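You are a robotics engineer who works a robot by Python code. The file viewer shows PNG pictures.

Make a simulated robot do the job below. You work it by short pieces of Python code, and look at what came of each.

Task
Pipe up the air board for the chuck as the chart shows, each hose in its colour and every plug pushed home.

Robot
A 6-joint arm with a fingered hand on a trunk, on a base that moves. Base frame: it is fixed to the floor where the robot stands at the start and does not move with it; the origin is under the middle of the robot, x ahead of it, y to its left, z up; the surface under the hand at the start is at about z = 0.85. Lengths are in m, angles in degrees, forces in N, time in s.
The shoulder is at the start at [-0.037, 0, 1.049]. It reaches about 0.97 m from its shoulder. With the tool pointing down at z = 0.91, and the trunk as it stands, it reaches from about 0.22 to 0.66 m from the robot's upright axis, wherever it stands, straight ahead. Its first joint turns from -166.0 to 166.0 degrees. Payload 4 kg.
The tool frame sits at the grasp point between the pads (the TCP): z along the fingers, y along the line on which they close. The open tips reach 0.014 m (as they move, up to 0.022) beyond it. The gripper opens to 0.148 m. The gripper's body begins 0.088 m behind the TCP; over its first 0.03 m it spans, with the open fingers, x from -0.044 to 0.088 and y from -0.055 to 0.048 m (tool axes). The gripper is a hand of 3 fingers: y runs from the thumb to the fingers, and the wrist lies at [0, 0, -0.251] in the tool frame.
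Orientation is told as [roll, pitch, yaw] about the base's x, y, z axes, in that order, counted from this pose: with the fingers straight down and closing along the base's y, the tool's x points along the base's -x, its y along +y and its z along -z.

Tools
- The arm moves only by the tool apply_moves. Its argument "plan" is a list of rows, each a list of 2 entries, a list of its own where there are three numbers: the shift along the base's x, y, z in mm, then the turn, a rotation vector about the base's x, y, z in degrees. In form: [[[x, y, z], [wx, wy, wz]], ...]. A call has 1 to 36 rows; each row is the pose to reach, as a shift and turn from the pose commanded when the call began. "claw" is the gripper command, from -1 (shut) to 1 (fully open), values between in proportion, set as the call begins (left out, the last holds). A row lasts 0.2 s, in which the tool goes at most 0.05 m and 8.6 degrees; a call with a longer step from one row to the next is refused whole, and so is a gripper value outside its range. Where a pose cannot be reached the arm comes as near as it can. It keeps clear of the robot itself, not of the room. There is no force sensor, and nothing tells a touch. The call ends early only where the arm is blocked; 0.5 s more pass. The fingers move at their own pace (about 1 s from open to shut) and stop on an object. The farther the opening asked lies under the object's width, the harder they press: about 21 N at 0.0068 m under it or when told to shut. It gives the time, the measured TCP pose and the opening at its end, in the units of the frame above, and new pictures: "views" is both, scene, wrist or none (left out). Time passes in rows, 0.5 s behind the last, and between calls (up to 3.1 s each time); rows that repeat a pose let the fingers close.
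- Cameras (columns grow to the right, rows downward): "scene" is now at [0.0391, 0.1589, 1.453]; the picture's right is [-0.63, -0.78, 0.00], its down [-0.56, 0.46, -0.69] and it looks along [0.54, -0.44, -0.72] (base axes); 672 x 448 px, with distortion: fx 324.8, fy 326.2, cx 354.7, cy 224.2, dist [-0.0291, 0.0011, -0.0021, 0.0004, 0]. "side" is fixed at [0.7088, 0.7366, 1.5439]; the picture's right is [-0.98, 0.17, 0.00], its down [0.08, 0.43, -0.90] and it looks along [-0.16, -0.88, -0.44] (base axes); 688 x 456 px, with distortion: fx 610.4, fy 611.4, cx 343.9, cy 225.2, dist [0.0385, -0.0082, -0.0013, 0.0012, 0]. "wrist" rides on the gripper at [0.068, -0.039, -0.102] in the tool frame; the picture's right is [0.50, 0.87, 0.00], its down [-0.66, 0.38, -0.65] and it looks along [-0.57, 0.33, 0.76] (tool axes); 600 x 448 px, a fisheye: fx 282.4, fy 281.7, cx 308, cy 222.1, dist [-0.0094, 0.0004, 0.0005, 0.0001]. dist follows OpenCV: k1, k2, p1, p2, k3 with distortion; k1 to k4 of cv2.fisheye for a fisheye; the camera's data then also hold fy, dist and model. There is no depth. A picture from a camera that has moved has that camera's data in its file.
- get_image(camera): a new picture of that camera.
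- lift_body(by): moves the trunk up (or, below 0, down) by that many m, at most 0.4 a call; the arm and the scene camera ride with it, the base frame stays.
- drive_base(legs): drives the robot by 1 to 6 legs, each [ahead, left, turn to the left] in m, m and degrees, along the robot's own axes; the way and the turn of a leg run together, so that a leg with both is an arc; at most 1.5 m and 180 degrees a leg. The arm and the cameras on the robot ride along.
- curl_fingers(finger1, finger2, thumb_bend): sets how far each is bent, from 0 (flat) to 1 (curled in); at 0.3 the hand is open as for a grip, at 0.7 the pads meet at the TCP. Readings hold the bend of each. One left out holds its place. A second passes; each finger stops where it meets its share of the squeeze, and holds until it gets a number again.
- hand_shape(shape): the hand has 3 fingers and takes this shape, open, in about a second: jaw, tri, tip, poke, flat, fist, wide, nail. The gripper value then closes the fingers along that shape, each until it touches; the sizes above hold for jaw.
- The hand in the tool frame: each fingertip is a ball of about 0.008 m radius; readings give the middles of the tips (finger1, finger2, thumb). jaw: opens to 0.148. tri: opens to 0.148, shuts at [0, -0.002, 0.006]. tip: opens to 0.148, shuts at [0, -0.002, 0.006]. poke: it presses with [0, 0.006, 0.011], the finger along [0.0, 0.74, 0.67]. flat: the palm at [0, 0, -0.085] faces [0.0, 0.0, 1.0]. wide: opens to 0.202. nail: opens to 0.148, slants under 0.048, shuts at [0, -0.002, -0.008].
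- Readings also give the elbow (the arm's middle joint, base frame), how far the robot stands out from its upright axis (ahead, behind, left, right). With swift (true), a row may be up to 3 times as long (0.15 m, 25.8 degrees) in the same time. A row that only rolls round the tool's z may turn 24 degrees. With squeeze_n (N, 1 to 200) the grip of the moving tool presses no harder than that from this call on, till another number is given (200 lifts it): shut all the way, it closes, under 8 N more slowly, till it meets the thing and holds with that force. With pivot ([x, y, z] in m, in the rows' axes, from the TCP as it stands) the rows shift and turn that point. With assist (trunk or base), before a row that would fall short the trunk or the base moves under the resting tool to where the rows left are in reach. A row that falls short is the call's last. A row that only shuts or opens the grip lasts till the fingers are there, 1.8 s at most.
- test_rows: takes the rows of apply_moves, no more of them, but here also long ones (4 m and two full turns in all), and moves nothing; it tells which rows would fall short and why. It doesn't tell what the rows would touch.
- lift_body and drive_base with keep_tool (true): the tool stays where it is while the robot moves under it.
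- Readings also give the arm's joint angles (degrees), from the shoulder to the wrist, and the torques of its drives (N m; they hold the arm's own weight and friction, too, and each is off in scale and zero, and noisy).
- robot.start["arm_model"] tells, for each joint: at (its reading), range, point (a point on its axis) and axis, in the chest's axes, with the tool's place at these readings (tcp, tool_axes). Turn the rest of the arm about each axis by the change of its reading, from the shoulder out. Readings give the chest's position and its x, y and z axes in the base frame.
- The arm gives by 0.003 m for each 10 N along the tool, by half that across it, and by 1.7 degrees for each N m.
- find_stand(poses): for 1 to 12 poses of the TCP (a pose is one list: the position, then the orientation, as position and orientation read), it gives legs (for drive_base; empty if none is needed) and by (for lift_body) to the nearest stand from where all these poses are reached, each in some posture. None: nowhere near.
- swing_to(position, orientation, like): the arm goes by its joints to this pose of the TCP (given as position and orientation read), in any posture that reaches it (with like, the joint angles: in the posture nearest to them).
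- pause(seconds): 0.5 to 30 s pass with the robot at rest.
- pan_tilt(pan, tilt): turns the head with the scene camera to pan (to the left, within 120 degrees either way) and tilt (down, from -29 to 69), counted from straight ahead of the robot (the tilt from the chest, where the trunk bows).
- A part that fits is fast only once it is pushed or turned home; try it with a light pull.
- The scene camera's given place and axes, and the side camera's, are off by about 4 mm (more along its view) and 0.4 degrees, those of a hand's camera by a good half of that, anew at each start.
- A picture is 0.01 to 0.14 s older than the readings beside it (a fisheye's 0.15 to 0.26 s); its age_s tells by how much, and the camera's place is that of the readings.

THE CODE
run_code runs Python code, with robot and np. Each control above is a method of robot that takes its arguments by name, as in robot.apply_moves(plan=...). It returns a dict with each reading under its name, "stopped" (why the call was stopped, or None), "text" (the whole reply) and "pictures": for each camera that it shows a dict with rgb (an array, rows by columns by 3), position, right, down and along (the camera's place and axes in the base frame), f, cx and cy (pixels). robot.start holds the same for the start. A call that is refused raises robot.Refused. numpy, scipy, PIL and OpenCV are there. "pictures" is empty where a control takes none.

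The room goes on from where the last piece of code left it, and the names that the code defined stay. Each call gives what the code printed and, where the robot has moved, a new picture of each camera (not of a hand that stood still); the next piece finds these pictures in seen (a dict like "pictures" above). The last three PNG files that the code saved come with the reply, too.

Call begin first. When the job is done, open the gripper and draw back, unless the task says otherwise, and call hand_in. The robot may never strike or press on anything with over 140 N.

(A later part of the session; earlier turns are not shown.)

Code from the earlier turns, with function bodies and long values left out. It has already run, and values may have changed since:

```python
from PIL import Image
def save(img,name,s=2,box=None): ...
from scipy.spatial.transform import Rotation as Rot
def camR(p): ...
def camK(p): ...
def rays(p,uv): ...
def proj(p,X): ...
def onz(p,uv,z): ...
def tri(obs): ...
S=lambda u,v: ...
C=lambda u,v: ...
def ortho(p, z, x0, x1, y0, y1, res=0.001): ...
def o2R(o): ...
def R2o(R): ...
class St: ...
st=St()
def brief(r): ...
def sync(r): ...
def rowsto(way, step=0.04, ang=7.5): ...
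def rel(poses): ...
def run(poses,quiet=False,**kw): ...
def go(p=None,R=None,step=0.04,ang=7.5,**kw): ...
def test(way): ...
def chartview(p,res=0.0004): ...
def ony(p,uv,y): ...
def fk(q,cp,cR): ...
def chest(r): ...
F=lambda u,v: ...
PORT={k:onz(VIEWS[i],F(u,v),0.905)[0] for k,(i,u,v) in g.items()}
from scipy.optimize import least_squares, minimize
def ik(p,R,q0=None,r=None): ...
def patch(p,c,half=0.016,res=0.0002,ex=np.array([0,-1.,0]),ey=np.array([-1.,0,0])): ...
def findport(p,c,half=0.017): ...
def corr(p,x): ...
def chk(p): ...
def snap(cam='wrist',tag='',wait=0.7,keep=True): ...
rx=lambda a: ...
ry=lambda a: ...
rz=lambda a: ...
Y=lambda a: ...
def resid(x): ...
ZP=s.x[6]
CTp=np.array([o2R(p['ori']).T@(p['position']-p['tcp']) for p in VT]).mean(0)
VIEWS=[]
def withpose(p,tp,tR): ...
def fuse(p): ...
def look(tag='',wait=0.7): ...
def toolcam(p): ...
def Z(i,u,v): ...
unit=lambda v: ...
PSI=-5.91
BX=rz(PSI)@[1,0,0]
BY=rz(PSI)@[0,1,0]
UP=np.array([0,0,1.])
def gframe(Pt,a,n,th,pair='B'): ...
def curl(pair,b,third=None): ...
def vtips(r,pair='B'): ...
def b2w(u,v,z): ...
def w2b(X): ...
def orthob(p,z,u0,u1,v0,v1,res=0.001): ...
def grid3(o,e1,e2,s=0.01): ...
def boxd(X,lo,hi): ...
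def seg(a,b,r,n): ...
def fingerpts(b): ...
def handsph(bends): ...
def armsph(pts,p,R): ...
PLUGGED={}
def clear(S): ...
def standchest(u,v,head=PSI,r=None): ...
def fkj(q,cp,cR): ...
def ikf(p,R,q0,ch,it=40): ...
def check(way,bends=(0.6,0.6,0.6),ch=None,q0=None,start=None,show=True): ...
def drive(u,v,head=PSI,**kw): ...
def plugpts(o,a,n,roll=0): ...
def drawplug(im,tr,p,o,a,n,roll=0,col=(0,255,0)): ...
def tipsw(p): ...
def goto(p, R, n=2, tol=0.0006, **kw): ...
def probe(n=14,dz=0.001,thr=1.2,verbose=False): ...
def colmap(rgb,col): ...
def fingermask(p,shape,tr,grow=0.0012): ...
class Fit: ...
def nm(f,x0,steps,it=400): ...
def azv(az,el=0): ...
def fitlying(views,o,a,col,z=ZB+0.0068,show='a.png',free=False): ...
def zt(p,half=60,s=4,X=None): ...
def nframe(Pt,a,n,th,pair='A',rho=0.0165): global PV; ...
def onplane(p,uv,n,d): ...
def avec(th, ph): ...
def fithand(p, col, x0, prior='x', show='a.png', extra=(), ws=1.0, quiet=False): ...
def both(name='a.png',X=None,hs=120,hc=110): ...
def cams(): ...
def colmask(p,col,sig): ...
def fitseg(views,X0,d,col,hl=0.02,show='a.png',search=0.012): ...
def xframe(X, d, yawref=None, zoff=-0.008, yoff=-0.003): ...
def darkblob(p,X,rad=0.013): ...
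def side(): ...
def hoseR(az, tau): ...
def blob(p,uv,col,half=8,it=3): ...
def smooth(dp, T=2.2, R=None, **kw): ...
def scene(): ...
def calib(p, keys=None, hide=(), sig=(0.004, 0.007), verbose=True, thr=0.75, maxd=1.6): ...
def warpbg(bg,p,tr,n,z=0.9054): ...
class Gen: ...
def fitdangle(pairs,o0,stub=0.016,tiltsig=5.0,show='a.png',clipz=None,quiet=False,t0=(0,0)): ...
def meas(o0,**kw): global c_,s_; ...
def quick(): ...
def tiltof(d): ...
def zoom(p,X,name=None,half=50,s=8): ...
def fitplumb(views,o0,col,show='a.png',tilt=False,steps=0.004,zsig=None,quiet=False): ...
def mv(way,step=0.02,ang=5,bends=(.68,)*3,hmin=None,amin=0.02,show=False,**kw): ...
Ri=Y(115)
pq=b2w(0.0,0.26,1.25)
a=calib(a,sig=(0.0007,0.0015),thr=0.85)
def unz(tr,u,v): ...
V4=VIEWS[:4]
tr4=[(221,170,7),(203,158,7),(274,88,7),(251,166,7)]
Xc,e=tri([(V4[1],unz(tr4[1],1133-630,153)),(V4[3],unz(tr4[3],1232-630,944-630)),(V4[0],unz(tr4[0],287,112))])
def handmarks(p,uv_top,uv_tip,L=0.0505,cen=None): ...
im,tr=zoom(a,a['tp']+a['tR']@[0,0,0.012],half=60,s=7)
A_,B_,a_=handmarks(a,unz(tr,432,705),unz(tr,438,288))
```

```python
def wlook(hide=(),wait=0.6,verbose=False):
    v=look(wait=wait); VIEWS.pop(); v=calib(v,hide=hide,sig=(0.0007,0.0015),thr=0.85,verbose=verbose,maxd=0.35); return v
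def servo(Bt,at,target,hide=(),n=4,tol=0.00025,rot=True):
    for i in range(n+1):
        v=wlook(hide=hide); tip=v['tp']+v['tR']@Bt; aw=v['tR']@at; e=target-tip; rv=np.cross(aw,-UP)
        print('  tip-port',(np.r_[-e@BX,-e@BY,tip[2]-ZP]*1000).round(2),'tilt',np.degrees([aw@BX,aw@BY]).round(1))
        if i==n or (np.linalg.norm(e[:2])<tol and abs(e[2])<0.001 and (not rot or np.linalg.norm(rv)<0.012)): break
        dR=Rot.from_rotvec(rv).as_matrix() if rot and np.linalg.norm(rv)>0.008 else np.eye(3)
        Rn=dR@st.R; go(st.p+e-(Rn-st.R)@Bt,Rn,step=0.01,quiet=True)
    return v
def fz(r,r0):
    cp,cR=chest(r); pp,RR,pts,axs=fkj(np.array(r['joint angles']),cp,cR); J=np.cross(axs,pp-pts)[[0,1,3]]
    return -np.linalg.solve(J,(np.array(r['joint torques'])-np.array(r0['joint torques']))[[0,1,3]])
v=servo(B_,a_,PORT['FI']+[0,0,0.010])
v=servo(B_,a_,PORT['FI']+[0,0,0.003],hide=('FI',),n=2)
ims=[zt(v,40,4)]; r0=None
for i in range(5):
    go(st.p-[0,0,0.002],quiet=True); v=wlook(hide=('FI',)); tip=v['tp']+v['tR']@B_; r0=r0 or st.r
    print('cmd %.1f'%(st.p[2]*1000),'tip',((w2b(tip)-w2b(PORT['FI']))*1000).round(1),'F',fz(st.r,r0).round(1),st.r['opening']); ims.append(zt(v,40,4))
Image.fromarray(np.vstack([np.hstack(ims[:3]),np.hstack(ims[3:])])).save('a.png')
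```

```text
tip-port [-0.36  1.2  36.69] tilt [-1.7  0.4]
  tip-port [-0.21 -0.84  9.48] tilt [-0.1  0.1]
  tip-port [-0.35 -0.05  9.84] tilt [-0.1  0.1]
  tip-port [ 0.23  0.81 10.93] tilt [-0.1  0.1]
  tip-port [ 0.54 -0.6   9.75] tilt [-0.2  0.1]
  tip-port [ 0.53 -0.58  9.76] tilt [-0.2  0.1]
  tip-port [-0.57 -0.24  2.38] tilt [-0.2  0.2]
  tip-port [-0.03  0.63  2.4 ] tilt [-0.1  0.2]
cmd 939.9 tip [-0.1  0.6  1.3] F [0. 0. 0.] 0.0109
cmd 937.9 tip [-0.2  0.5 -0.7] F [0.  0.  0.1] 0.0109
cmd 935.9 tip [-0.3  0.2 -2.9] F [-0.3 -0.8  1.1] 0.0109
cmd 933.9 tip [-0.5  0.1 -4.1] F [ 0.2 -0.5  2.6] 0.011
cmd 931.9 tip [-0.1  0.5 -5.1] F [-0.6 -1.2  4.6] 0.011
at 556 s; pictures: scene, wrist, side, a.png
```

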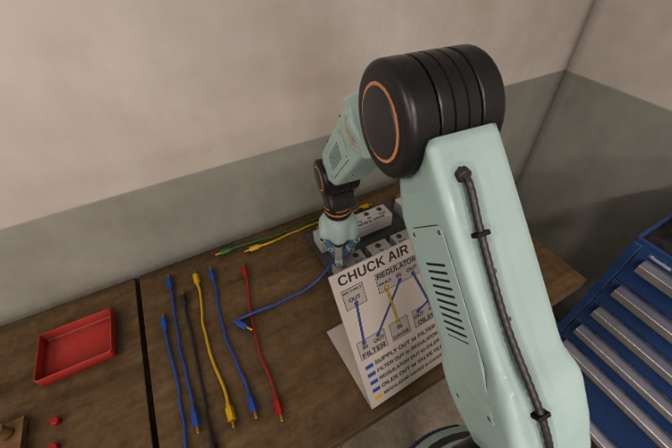

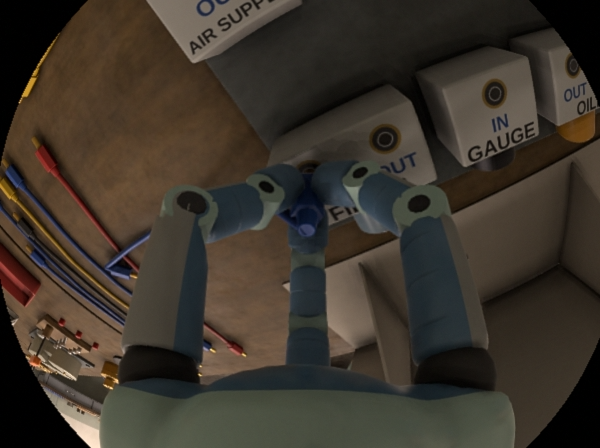

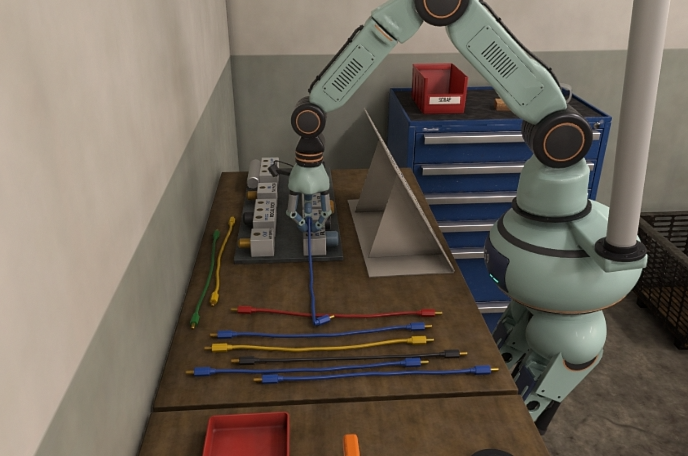

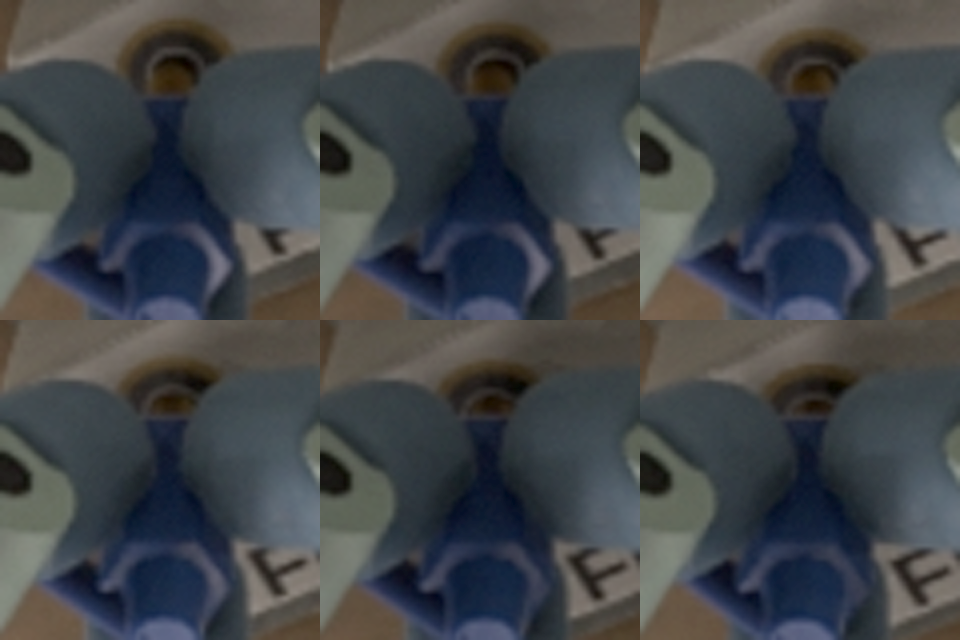

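```python
ims=[]
for i in range(10):
    go(st.p-[0,0,0.002],quiet=True); v=wlook(hide=('FI',)); tip=v['tp']+v['tR']@B_; Fv=fz(st.r,r0)
    print('cmd %.1f'%(st.p[2]*1000),'tip',((w2b(tip)-w2b(PORT['FI']))*1000).round(1),'F',Fv.round(1),st.r['opening'],(np.array(st.r['fingertips']).mean(0)*1000).round(1)); ims.append(zt(v,48,3,X=v['tp']+v['tR']@[0,0,0.002]))
    if Fv[2]>24 or tip[2]-ZP<-0.0185: break
while len(ims)<10: ims.append(ims[0]*0)
Image.fromarray(np.vstack([np.hstack(ims[:5]),np.hstack(ims[5:])])).save('a.png')
save(zoom(side(),PORT['FI']+[0,0,0.02],half=25,s=12)[0],'b.png',1)
```

```text
cmd 929.9 tip [-0.4  0.2 -6.8] F [ 0.1 -0.9  3.1] 0.011 [-0.1  0.2  4.9]
cmd 927.9 tip [-0.4  0.  -8.6] F [ 0.1 -0.8  4.6] 0.011 [-0.1  0.2  4.9]
cmd 925.9 tip [-0.6  0.4 -9.4] F [ 0.6 -2.5  7.3] 0.011 [-0.1  0.2  4.9]
cmd 923.9 tip [ -0.5   0.1 -10.4] F [-0.2 -1.1  9.5] 0.011 [-0.1  0.2  4.9]
cmd 921.9 tip [ -0.3   0.5 -11. ] F [ 0.2 -2.7 11.9] 0.0111 [-0.1  0.2  4.9]
cmd 919.9 tip [ -0.3   0.4 -13.8] F [-0.  -3.  10.3] 0.0112 [-0.1  0.2  4.9]
cmd 917.9 tip [ -0.4  -0.  -15.6] F [ 0.5 -1.  11.4] 0.0112 [-0.4 -0.1  4.5]
cmd 915.9 tip [ -0.3   0.2 -15.8] F [ 0.3 -3.2 13.3] 0.0112 [-0.2 -0.3  4.6]
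cmd 913.9 tip [ -0.3   0.2 -16.2] F [-0.1 -3.6 18.2] 0.0112 [-0.2  0.1  4.5]
cmd 911.9 tip [ -0.1   0.3 -16.3] F [-0.7 -3.5 23. ] 0.0118 [ 0.  -0.   4.4]
at 566 s; pictures: scene, wrist, side, a.png, b.png
```

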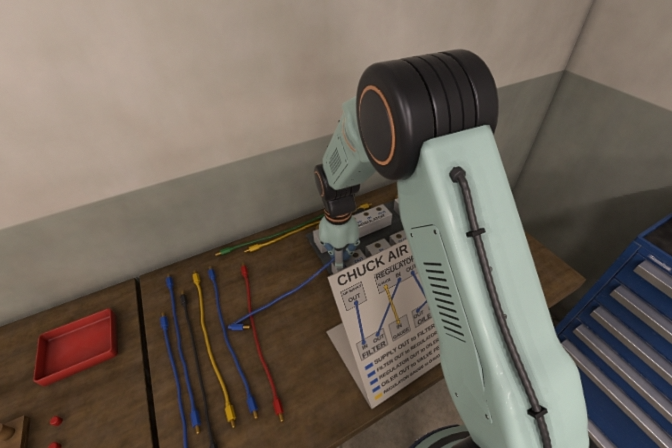

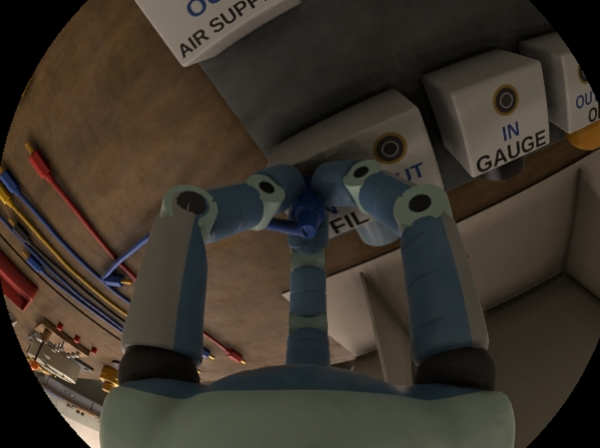

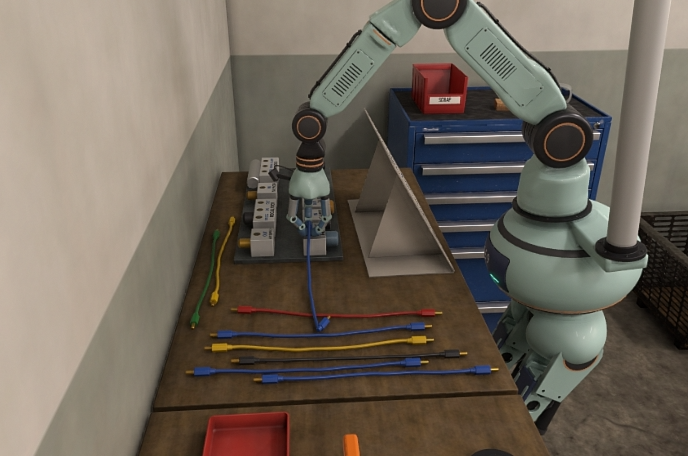

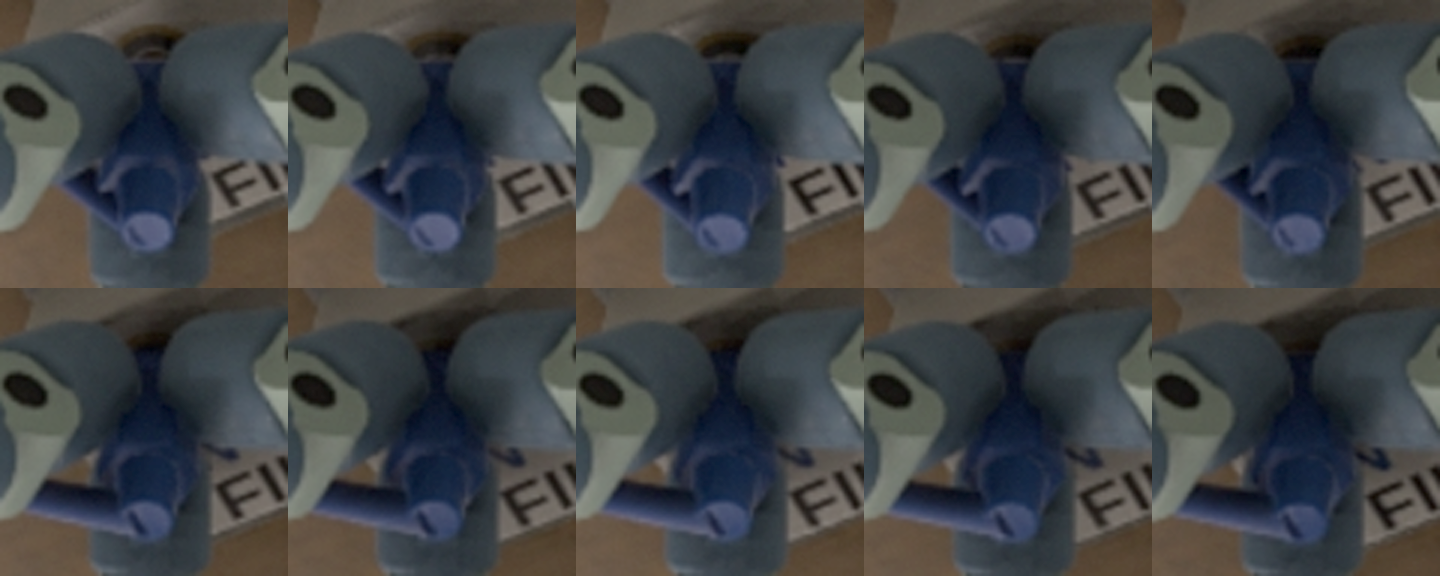

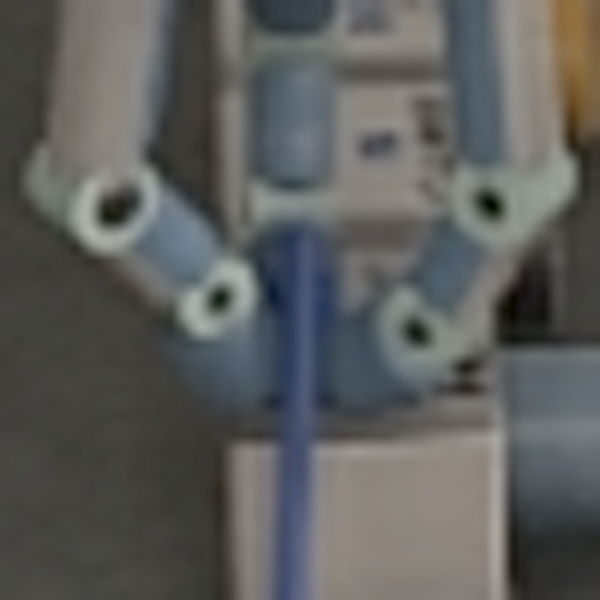

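```python
for i in range(6):
    go(st.p+[0,0,0.002],quiet=True); v=wlook(hide=('FI',)); tip=v['tp']+v['tR']@B_; Fv=fz(st.r,r0)
    print('cmd %.1f'%(st.p[2]*1000),'tip',((w2b(tip)-w2b(PORT['FI']))*1000).round(1),'F',Fv.round(1))
    if tip[2]-ZP>-0.0148: break
go(claw=-0.62,quiet=True); smooth([0,0,0.05],1.2); PLUGGED['FI']='blue'
go(claw=0,quiet=True); v=wlook(verbose=True)
im,tr=zoom(v,PORT['FI']+[0,0,0.015],half=45,s=7); drawplug(im,tr,v,PORT['FI'],-UP,BX,0)
s_=side(); i2,tr=zoom(s_,PORT['FI']+[0,0,0.015],half=21,s=15); drawplug(i2,tr,s_,PORT['FI'],-UP,BX,0)
Image.fromarray(np.hstack([im,i2])).save('a.png')
```

```text
cmd 913.9 tip [ -0.    0.1 -16.6] F [-0.4 -3.7 19.3]
cmd 915.9 tip [ -0.1   0.2 -16. ] F [-2.  -2.4 14.8]
cmd 917.9 tip [ -0.1   0.2 -15.8] F [-0.3 -3.6 11.8]
cmd 919.9 tip [ -0.3   0.  -15.7] F [-0.4 -0.8  7.4]
cmd 921.9 tip [ -0.5  -0.  -15.3] F [ 1.8 -1.8  2.8]
cmd 923.9 tip [ -0.5   0.1 -15.1] F [ 1.4 -3.7 -0.1]
calib ['FO', 'GI', 'OO'] res px 0.03 [-0.6  0.  -0.5] [ 0.01  0.01 -0.02]
at 577 s; pictures: scene, wrist, side, a.png
```

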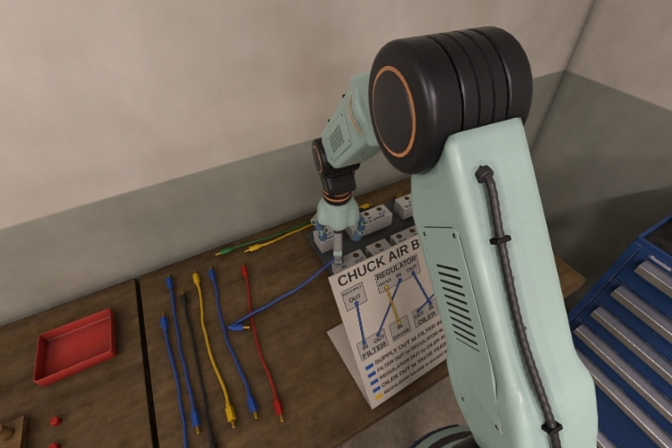

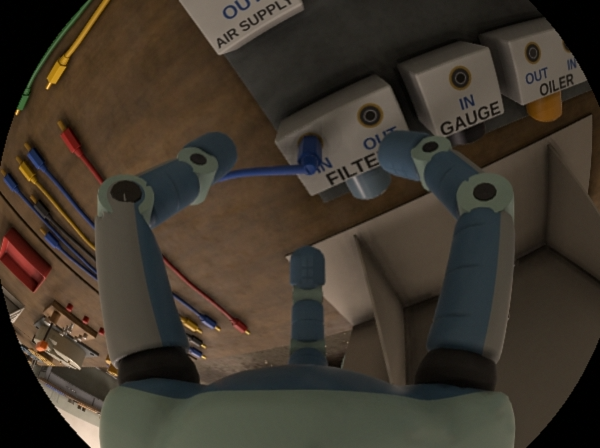

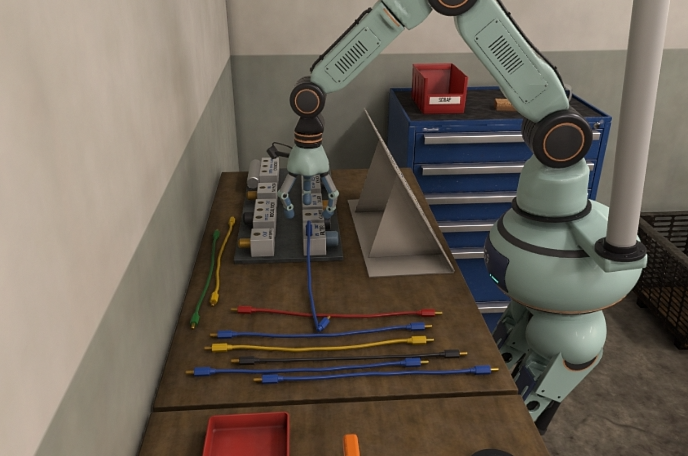

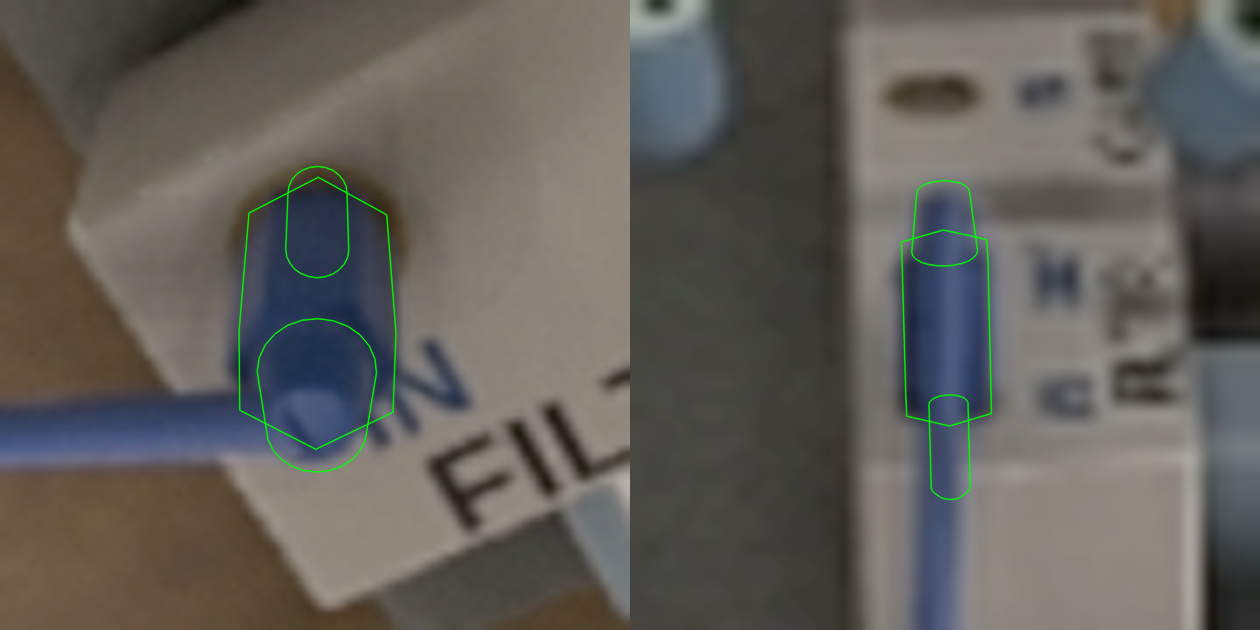

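```python
J1=PORT['FI']+[0,0,0.0345]
curl('A',0.5,0.0)
mv([(b2w(0.0,0.08,1.0),Y(174))],bends=(0.5,0.5,0.3)); b=wlook()
Xh,dh=fitseg([v,b,side()],J1+0.075*BY-[0,0,0.025],BY-0.33*UP,'blue',hl=0.025)
```

```text
seg b [  3.5  67.3 891.7] dir b [ 0.03  0.85 -0.53] score 147
at 581 s; pictures: scene, wrist, side, a.png
```

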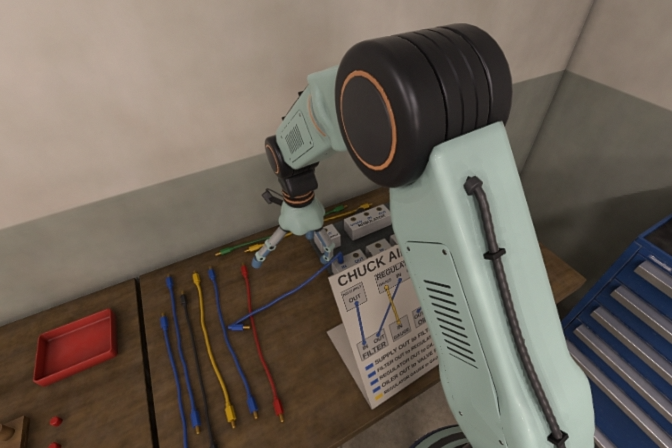

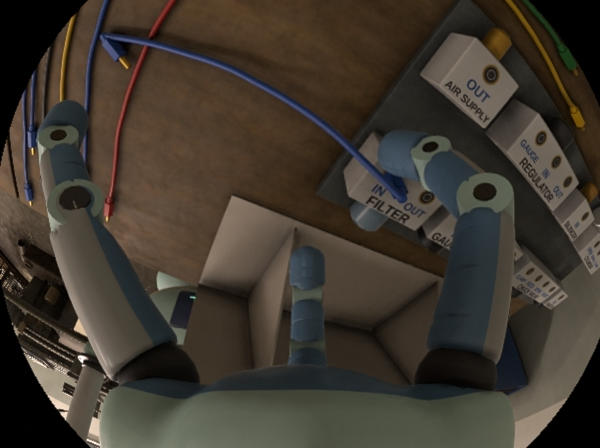

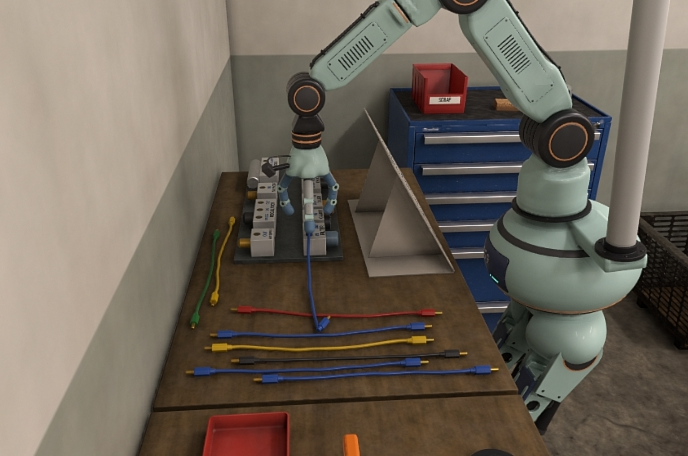

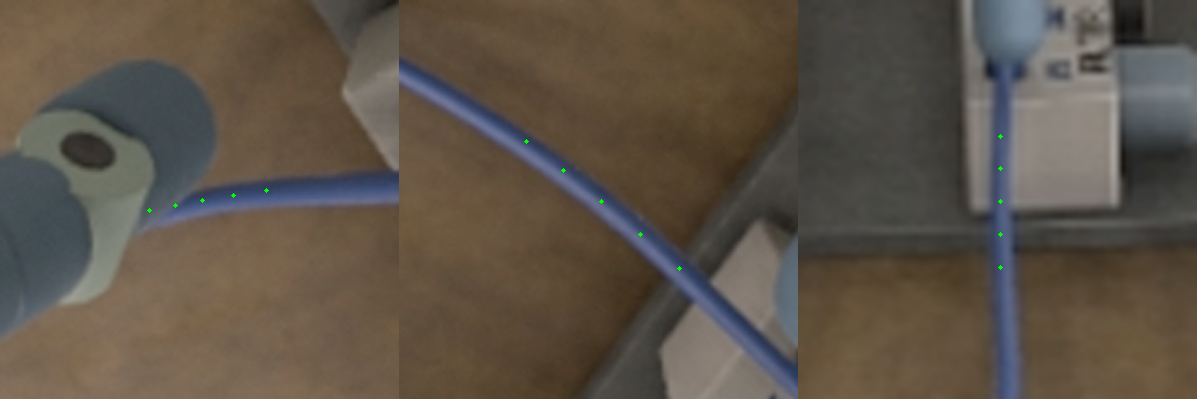

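```python
Rs=Y(174.1); NV_=np.array([0,0.006,-0.004])   # where the hose rests in the notch, tool frame
def atnotch(X,R): return np.asarray(X)-R@NV_
curl('A',0.57)
Xn=Xh+dh*0.008
mv([(atnotch(Xn+[0,0,0.04],Rs),Rs),(atnotch(Xn-[0,0,0.008],Rs),Rs)],bends=(0.57,0.57,0.3),step=0.015,show=True); a=look(); ims=[zt(a,80,3)]
curl('A',0.71); a=look(); ims.append(zt(a,80,3)); print(vtips(st.r,'A').tolist())
mv([(atnotch(J1+0.09*BY+[0,0,0.0],Rs),Rs),(atnotch(J1+0.20*BY+[0,0,0.03],Rs),Rs)],bends=(0.7,0.7,0.3),step=0.01); a=look(); ims.append(zt(a,80,3))
Image.fromarray(np.hstack(ims)).save('a.png')
both('b.png',st.p+[0,0.0,-0.03],hs=70,hc=70)
```

```text
end [-2. 40.  0. 99. -0. 35. 94.] e 0.0000 marg [162.  78.  48. 164.  69.  78.] min|J6| 35 jump 3 arm {} hand {'blocks': 25, 'bench': 12}
[[6.9, 2.4, 5.4], [-7.2, 4.2, 4.7], [-0.4, -111.5, -15.4]]
at 593 s; pictures: scene, wrist, side, a.png, b.png
```

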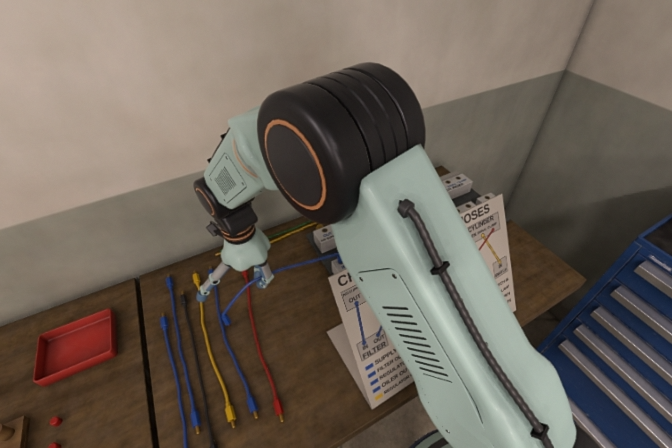

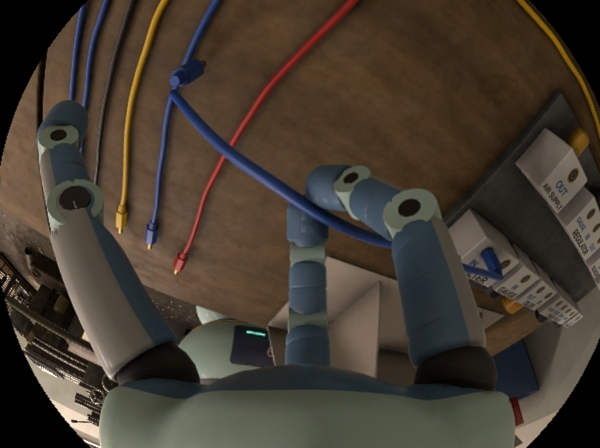

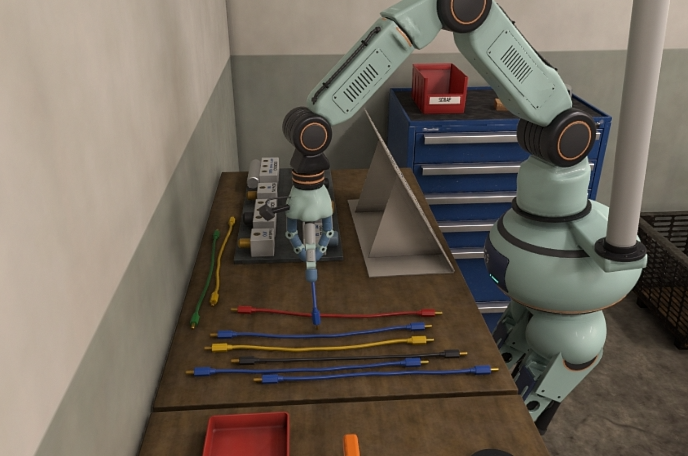

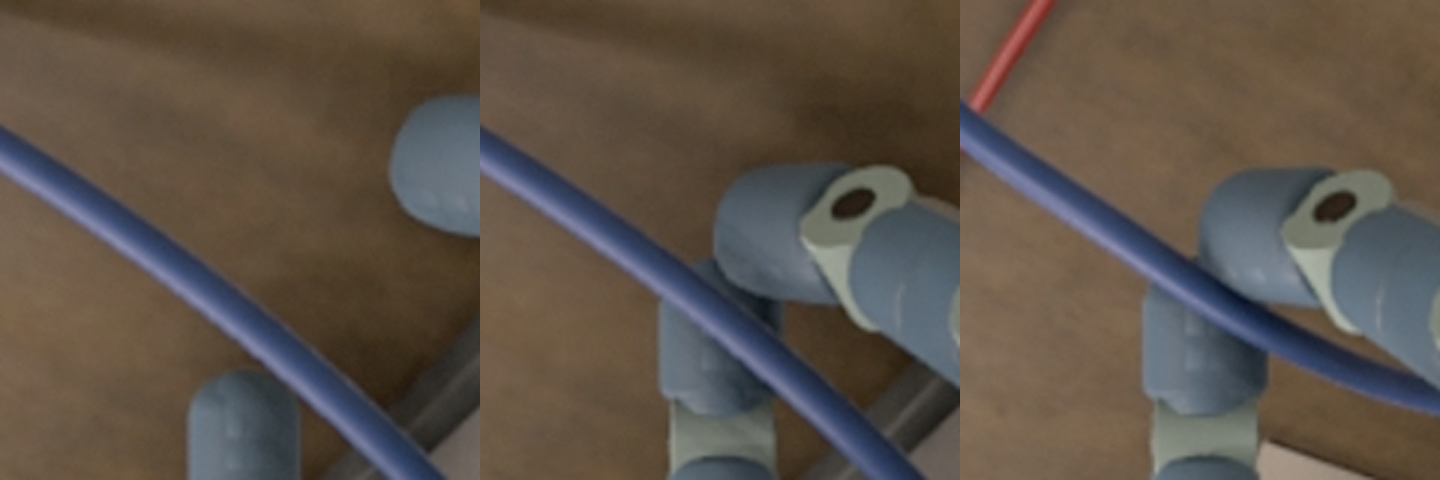

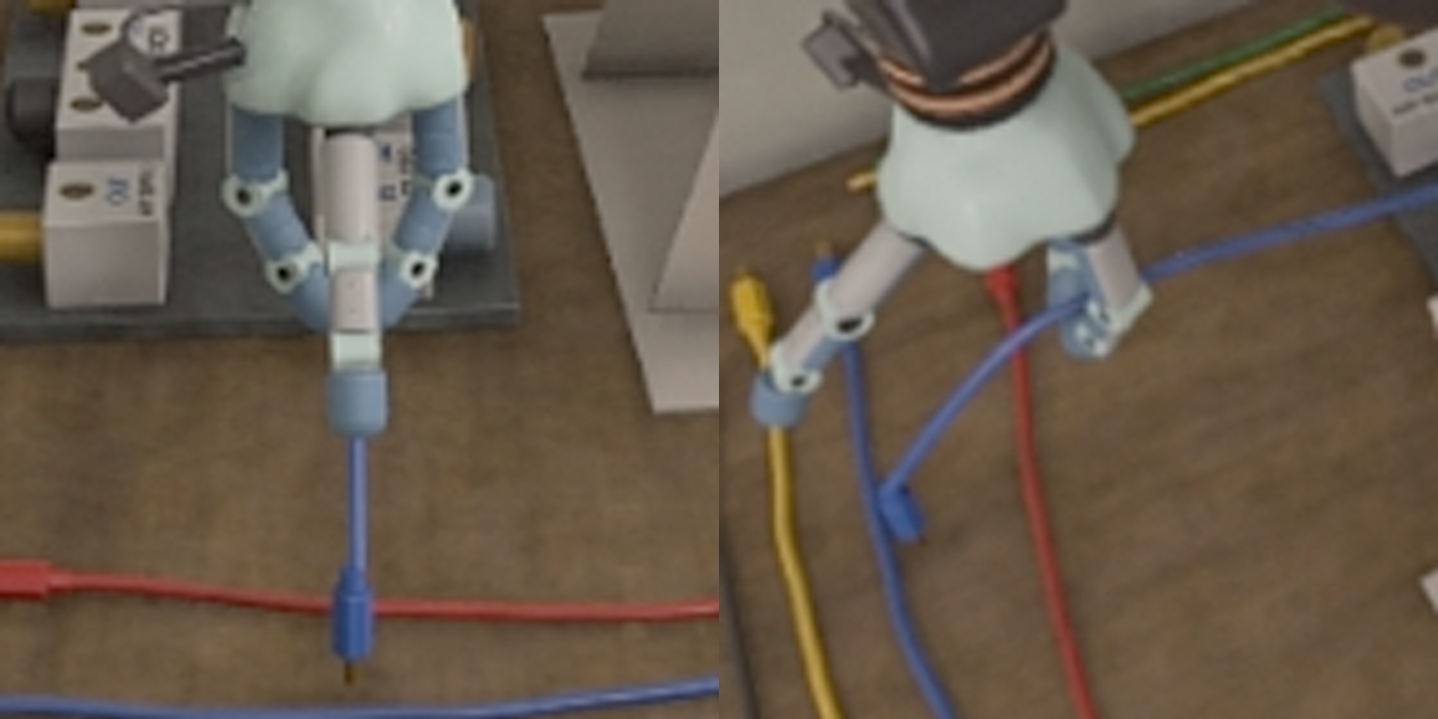

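```python
def slidept(s,el,az=90): return J1+s*azv(az+PSI,el)
ims=[]
for s,el in ((0.25,20),(0.275,25),(0.288,25)):
    mv([(atnotch(slidept(s,el),Rs),Rs)],bends=(0.7,0.7,0.3),step=0.006); a=look(wait=1); ims.append(zt(a,100,2.4))
Image.fromarray(np.hstack(ims)).save('a.png')
both('b.png',st.p+[0,0.0,-0.01],hs=45,hc=60)
```

```text
at 605 s; pictures: scene, wrist, side, a.png, b.png
```

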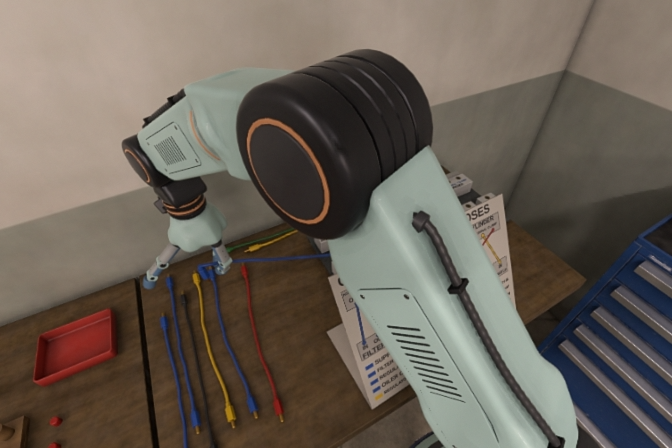

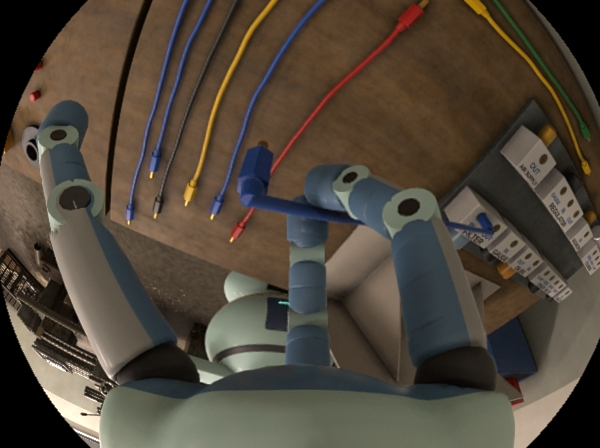

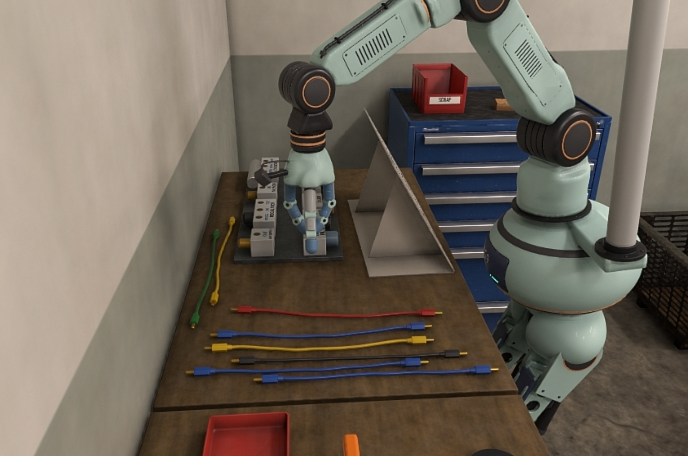

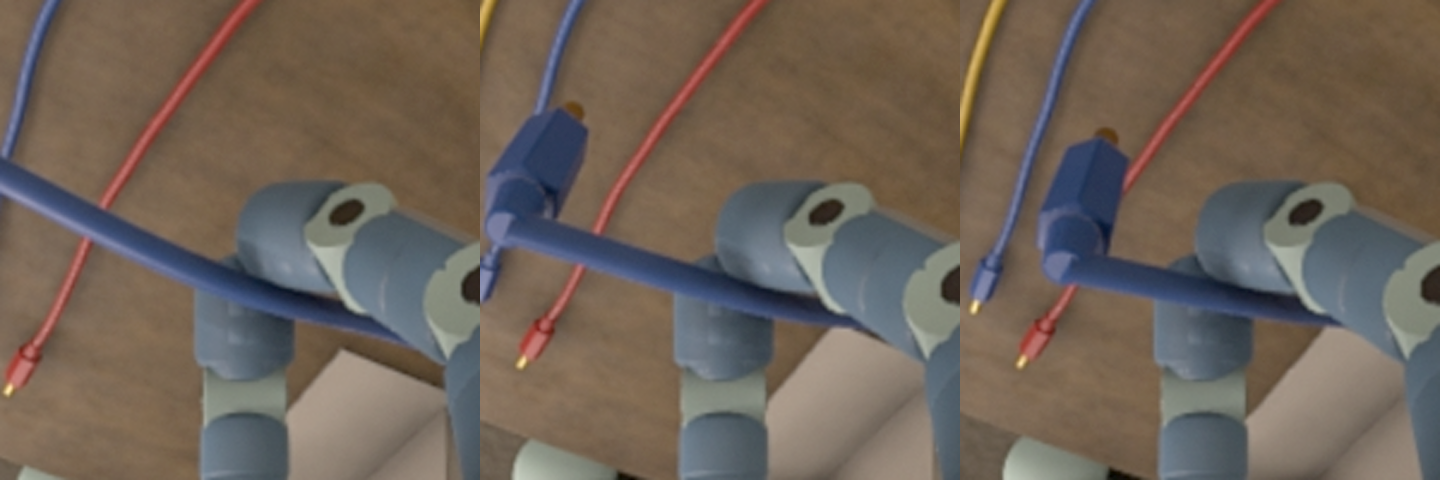

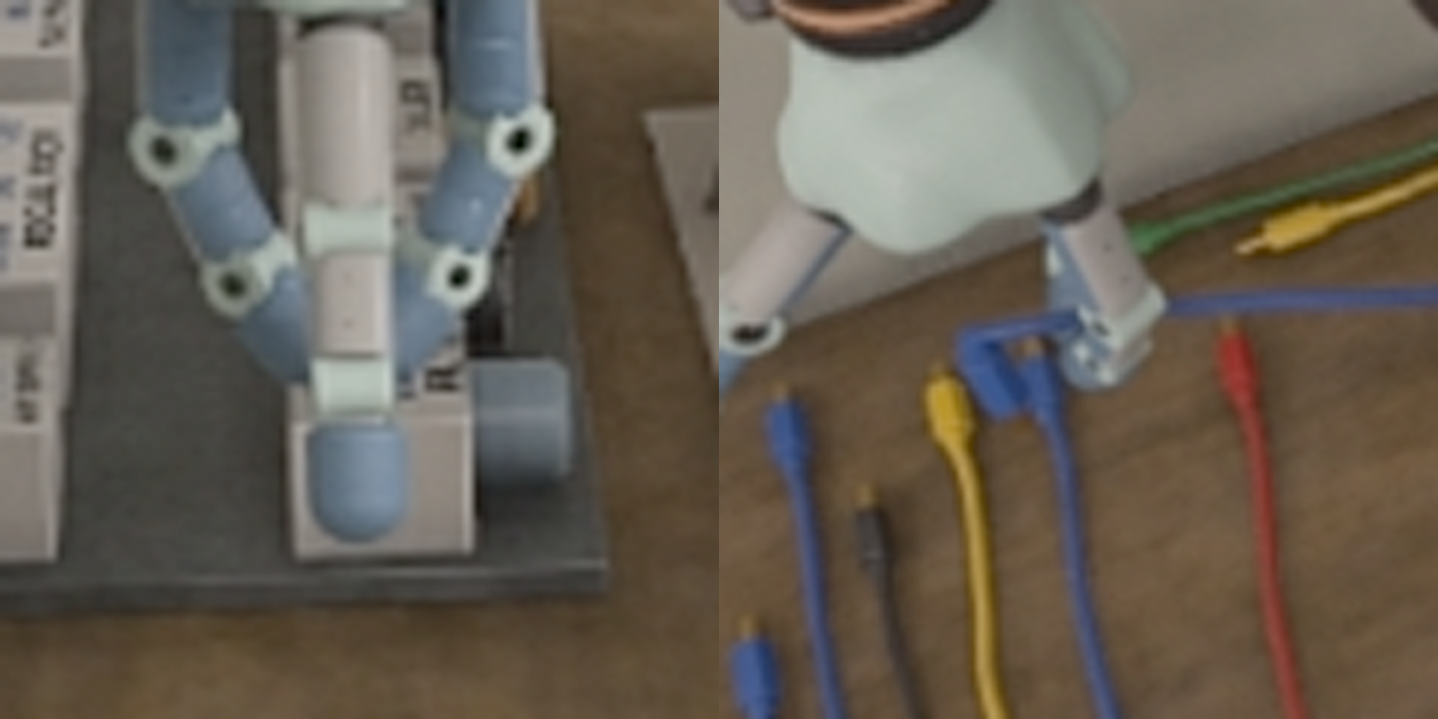

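```python
def plugpts(o,a,n,roll=0):
    a=unit(a); n=unit(n-a*np.dot(a,n)); s=np.cross(a,n)
    ang=np.radians(np.arange(6)*60+roll); hexv=0.0075*(np.cos(ang)[:,None]*s+np.sin(ang)[:,None]*n)
    an=np.radians(np.arange(16)*22.5); cir=np.cos(an)[:,None]*s+np.sin(an)[:,None]*n
    return np.vstack([o+hexv,o-0.026*a+hexv]),np.vstack([o+0.0029*cir,o+0.0147*a+0.0029*cir,o+0.0155*a+0.002*cir]),np.vstack([o-0.026*a+0.0047*cir,o-0.035*a+0.0034*cir])
def plumbtool(p,col,j0,show='a.png',xs=0.001):
    # plug that hangs plumb in the plane x=0 of the tool; j0: guess of its top, tool frame
    pc=toolcam(p); dn=p['tR'].T@(-UP); f=Fit(pc,np.array(j0)+0.022*dn,col,wstem=0.4); n=np.array([1.,0,0])
    cost=lambda x:-f.score(x[:3]+0.035*dn,dn,n,x[3])+5*(x[0]/xs)**2
    G=[np.r_[0,j0[1]+dy,j0[2]+dz,0] for dy in np.arange(-0.012,0.013,0.003) for dz in np.arange(-0.012,0.013,0.004)]
    x=min(G,key=cost); best=None
    for ro in (0,20,40):
        y=x.copy(); y[3]=ro; y,s_=nm(cost,y,[0.001,0.002,0.002,12],it=250)
        if best is None or s_>best[1]: best=(y,s_)
    x=best[0]; im,tr=zoom(pc,np.array([0,-0.008,0.004]),half=70,s=3.4); drawplug(im,tr,pc,x[:3]+0.035*dn,dn,n,x[3])
    if show: Image.fromarray(im).save(show)
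    print('top in tool',(x[:3]*1000).round(1),'roll %.0f score %.0f'%(x[3]%60,best[1])); return x[:3],im
j,i1=plumbtool(a,'blue',[0,-0.028,-0.016],show=None)
s1=0.288+(-0.0115-j[1])/np.cos(np.radians(25)); print(s1)
curl('A',None,0.5)
mv([(atnotch(slidept(s1-0.005,25),Rs),Rs)],bends=(0.7,0.7,0.5),step=0.004); a=look(wait=1)
j,i2=plumbtool(a,'blue',[0,-0.016,-0.012],show=None)
Image.fromarray(np.hstack([i1,i2])).save('a.png')
```

```text
top in tool [ -0.8 -25.5 -13.5] roll 45 score 1343
0.3034416822695326
top in tool [ -1.3 -14.6 -12.2] roll 53 score 1270
at 609 s; pictures: scene, wrist, side, a.png
```

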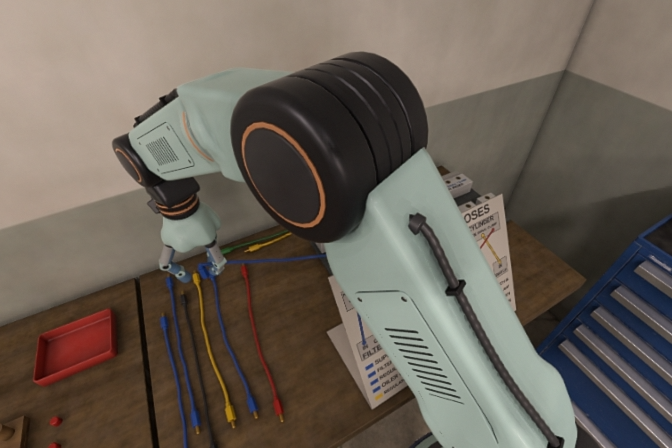

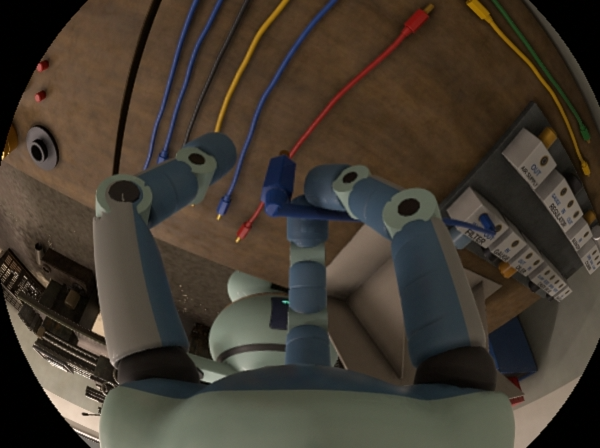

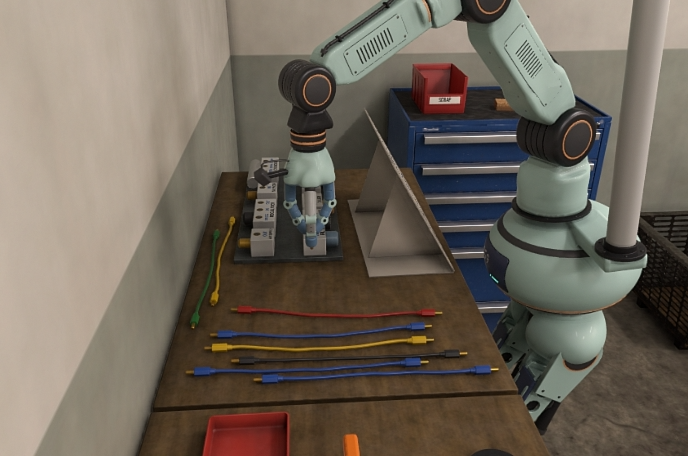

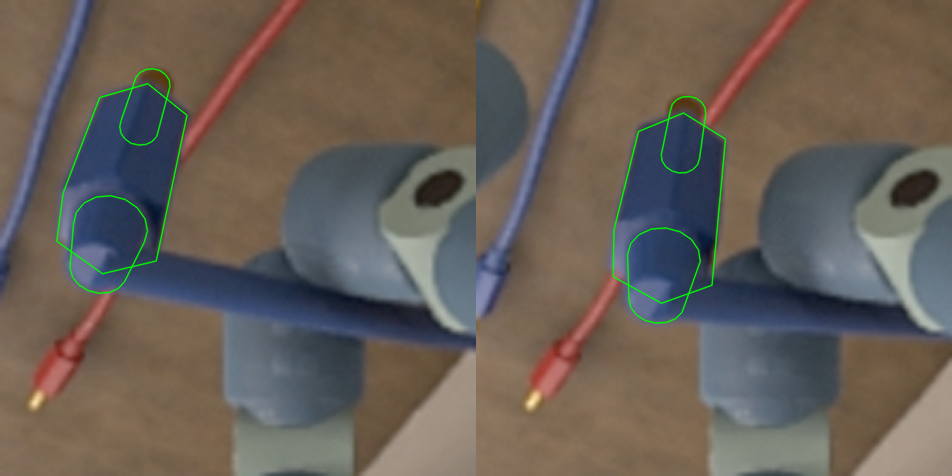

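```python
curl('A',None,0.58)
mv([(atnotch(slidept(s1,25),Rs),Rs)],bends=(0.7,0.7,0.58),step=0.003); a=look(wait=1); ims=[zt(a,60,4,X=a['tp'])]
curl('A',None,0.70); a=look(wait=1); ims.append(zt(a,60,4,X=a['tp'])); print(vtips(st.r,'A').tolist(),st.r['bend'])
mv([(atnotch(slidept(s1-0.015,25),Rs),Rs)],bends=(0.7,0.7,0.6),step=0.005)
curl('A',0.68,None); a=look(wait=1); ims.append(zt(a,60,4,X=a['tp'])); print(vtips(st.r,'A').tolist(),st.r['bend'])
Image.fromarray(np.hstack(ims)).save('a.png')
```

```text
[[7.5, 6.9, 6.5], [-6.2, 6.8, 6.9], [-0.2, -15.1, 7.6]] [0.69, 0.69, 0.69]
[[7.2, 17.8, 8.3], [-9.5, 18.0, 9.5], [-0.4, -2.9, 3.4]] [0.65, 0.64, 0.73]
at 617 s; pictures: scene, wrist, side, a.png
```

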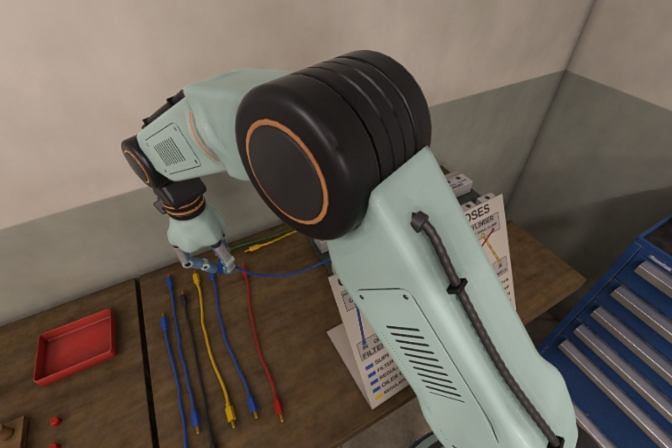

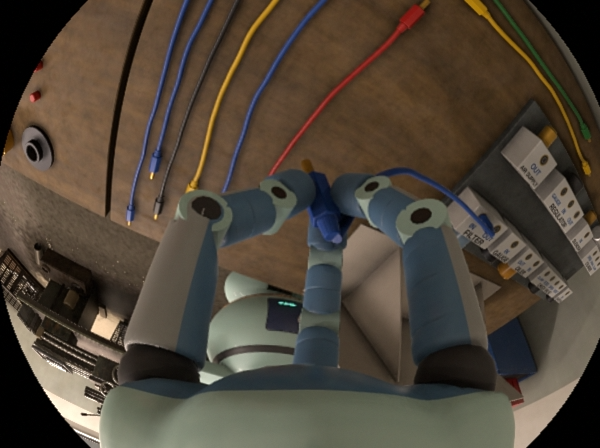

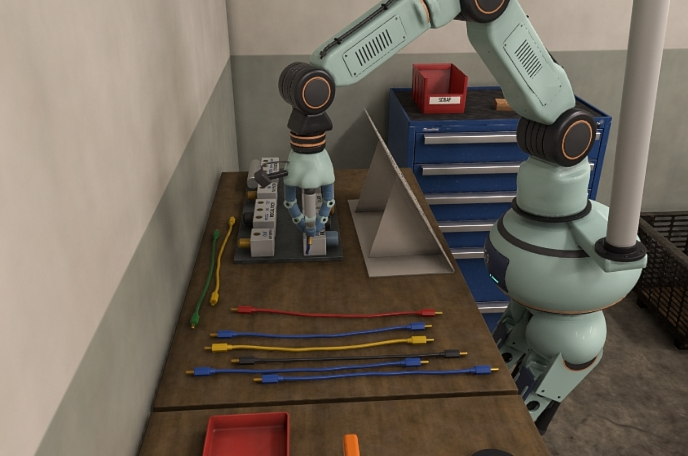

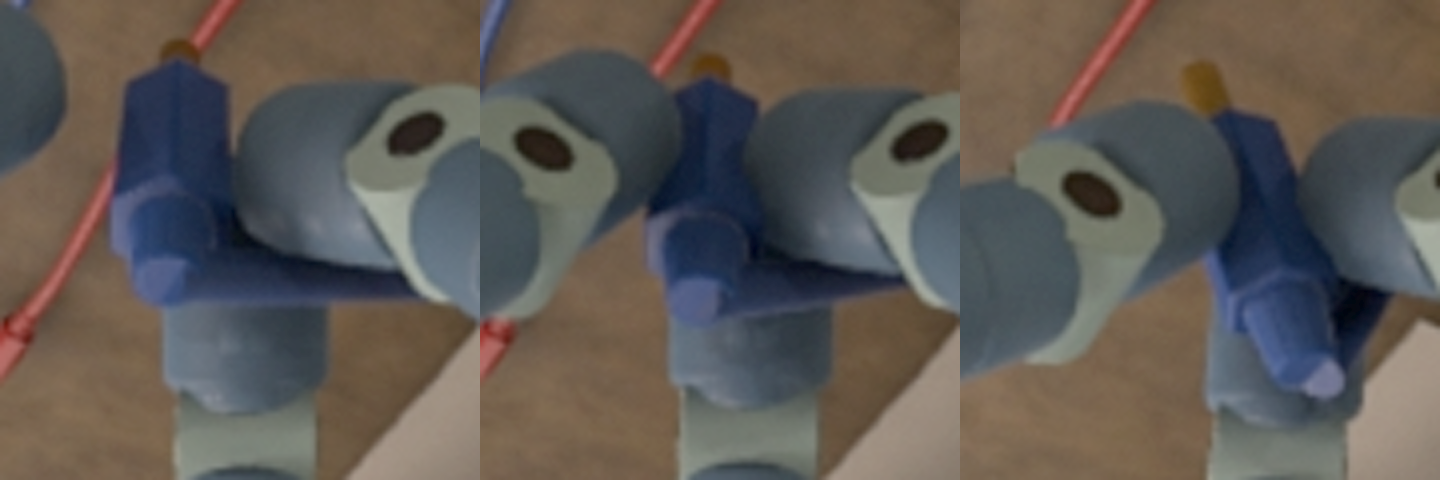

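```python
ims=[]
for sq in (6,200):
    go(claw=-1,squeeze_n=sq,quiet=True); a=look(wait=1); ims.append(zt(a,60,5,X=a['tp'])); print(vtips(st.r,'A').tolist(),st.r['bend'],st.r['opening'],st.r['shape'])
Image.fromarray(np.hstack(ims)).save('a.png')
```

```text
[[9.2, 6.5, 6.5], [-6.6, 9.3, 6.7], [0.1, -13.1, 6.8]] [0.68, 0.68, 0.69] 0.0027 jaw
[[9.1, 5.1, 6.2], [-3.9, 9.4, 6.2], [0.1, -13.1, 6.8]] [0.69, 0.69, 0.69] 0.002 jaw
at 620 s; pictures: scene, wrist, side, a.png
```

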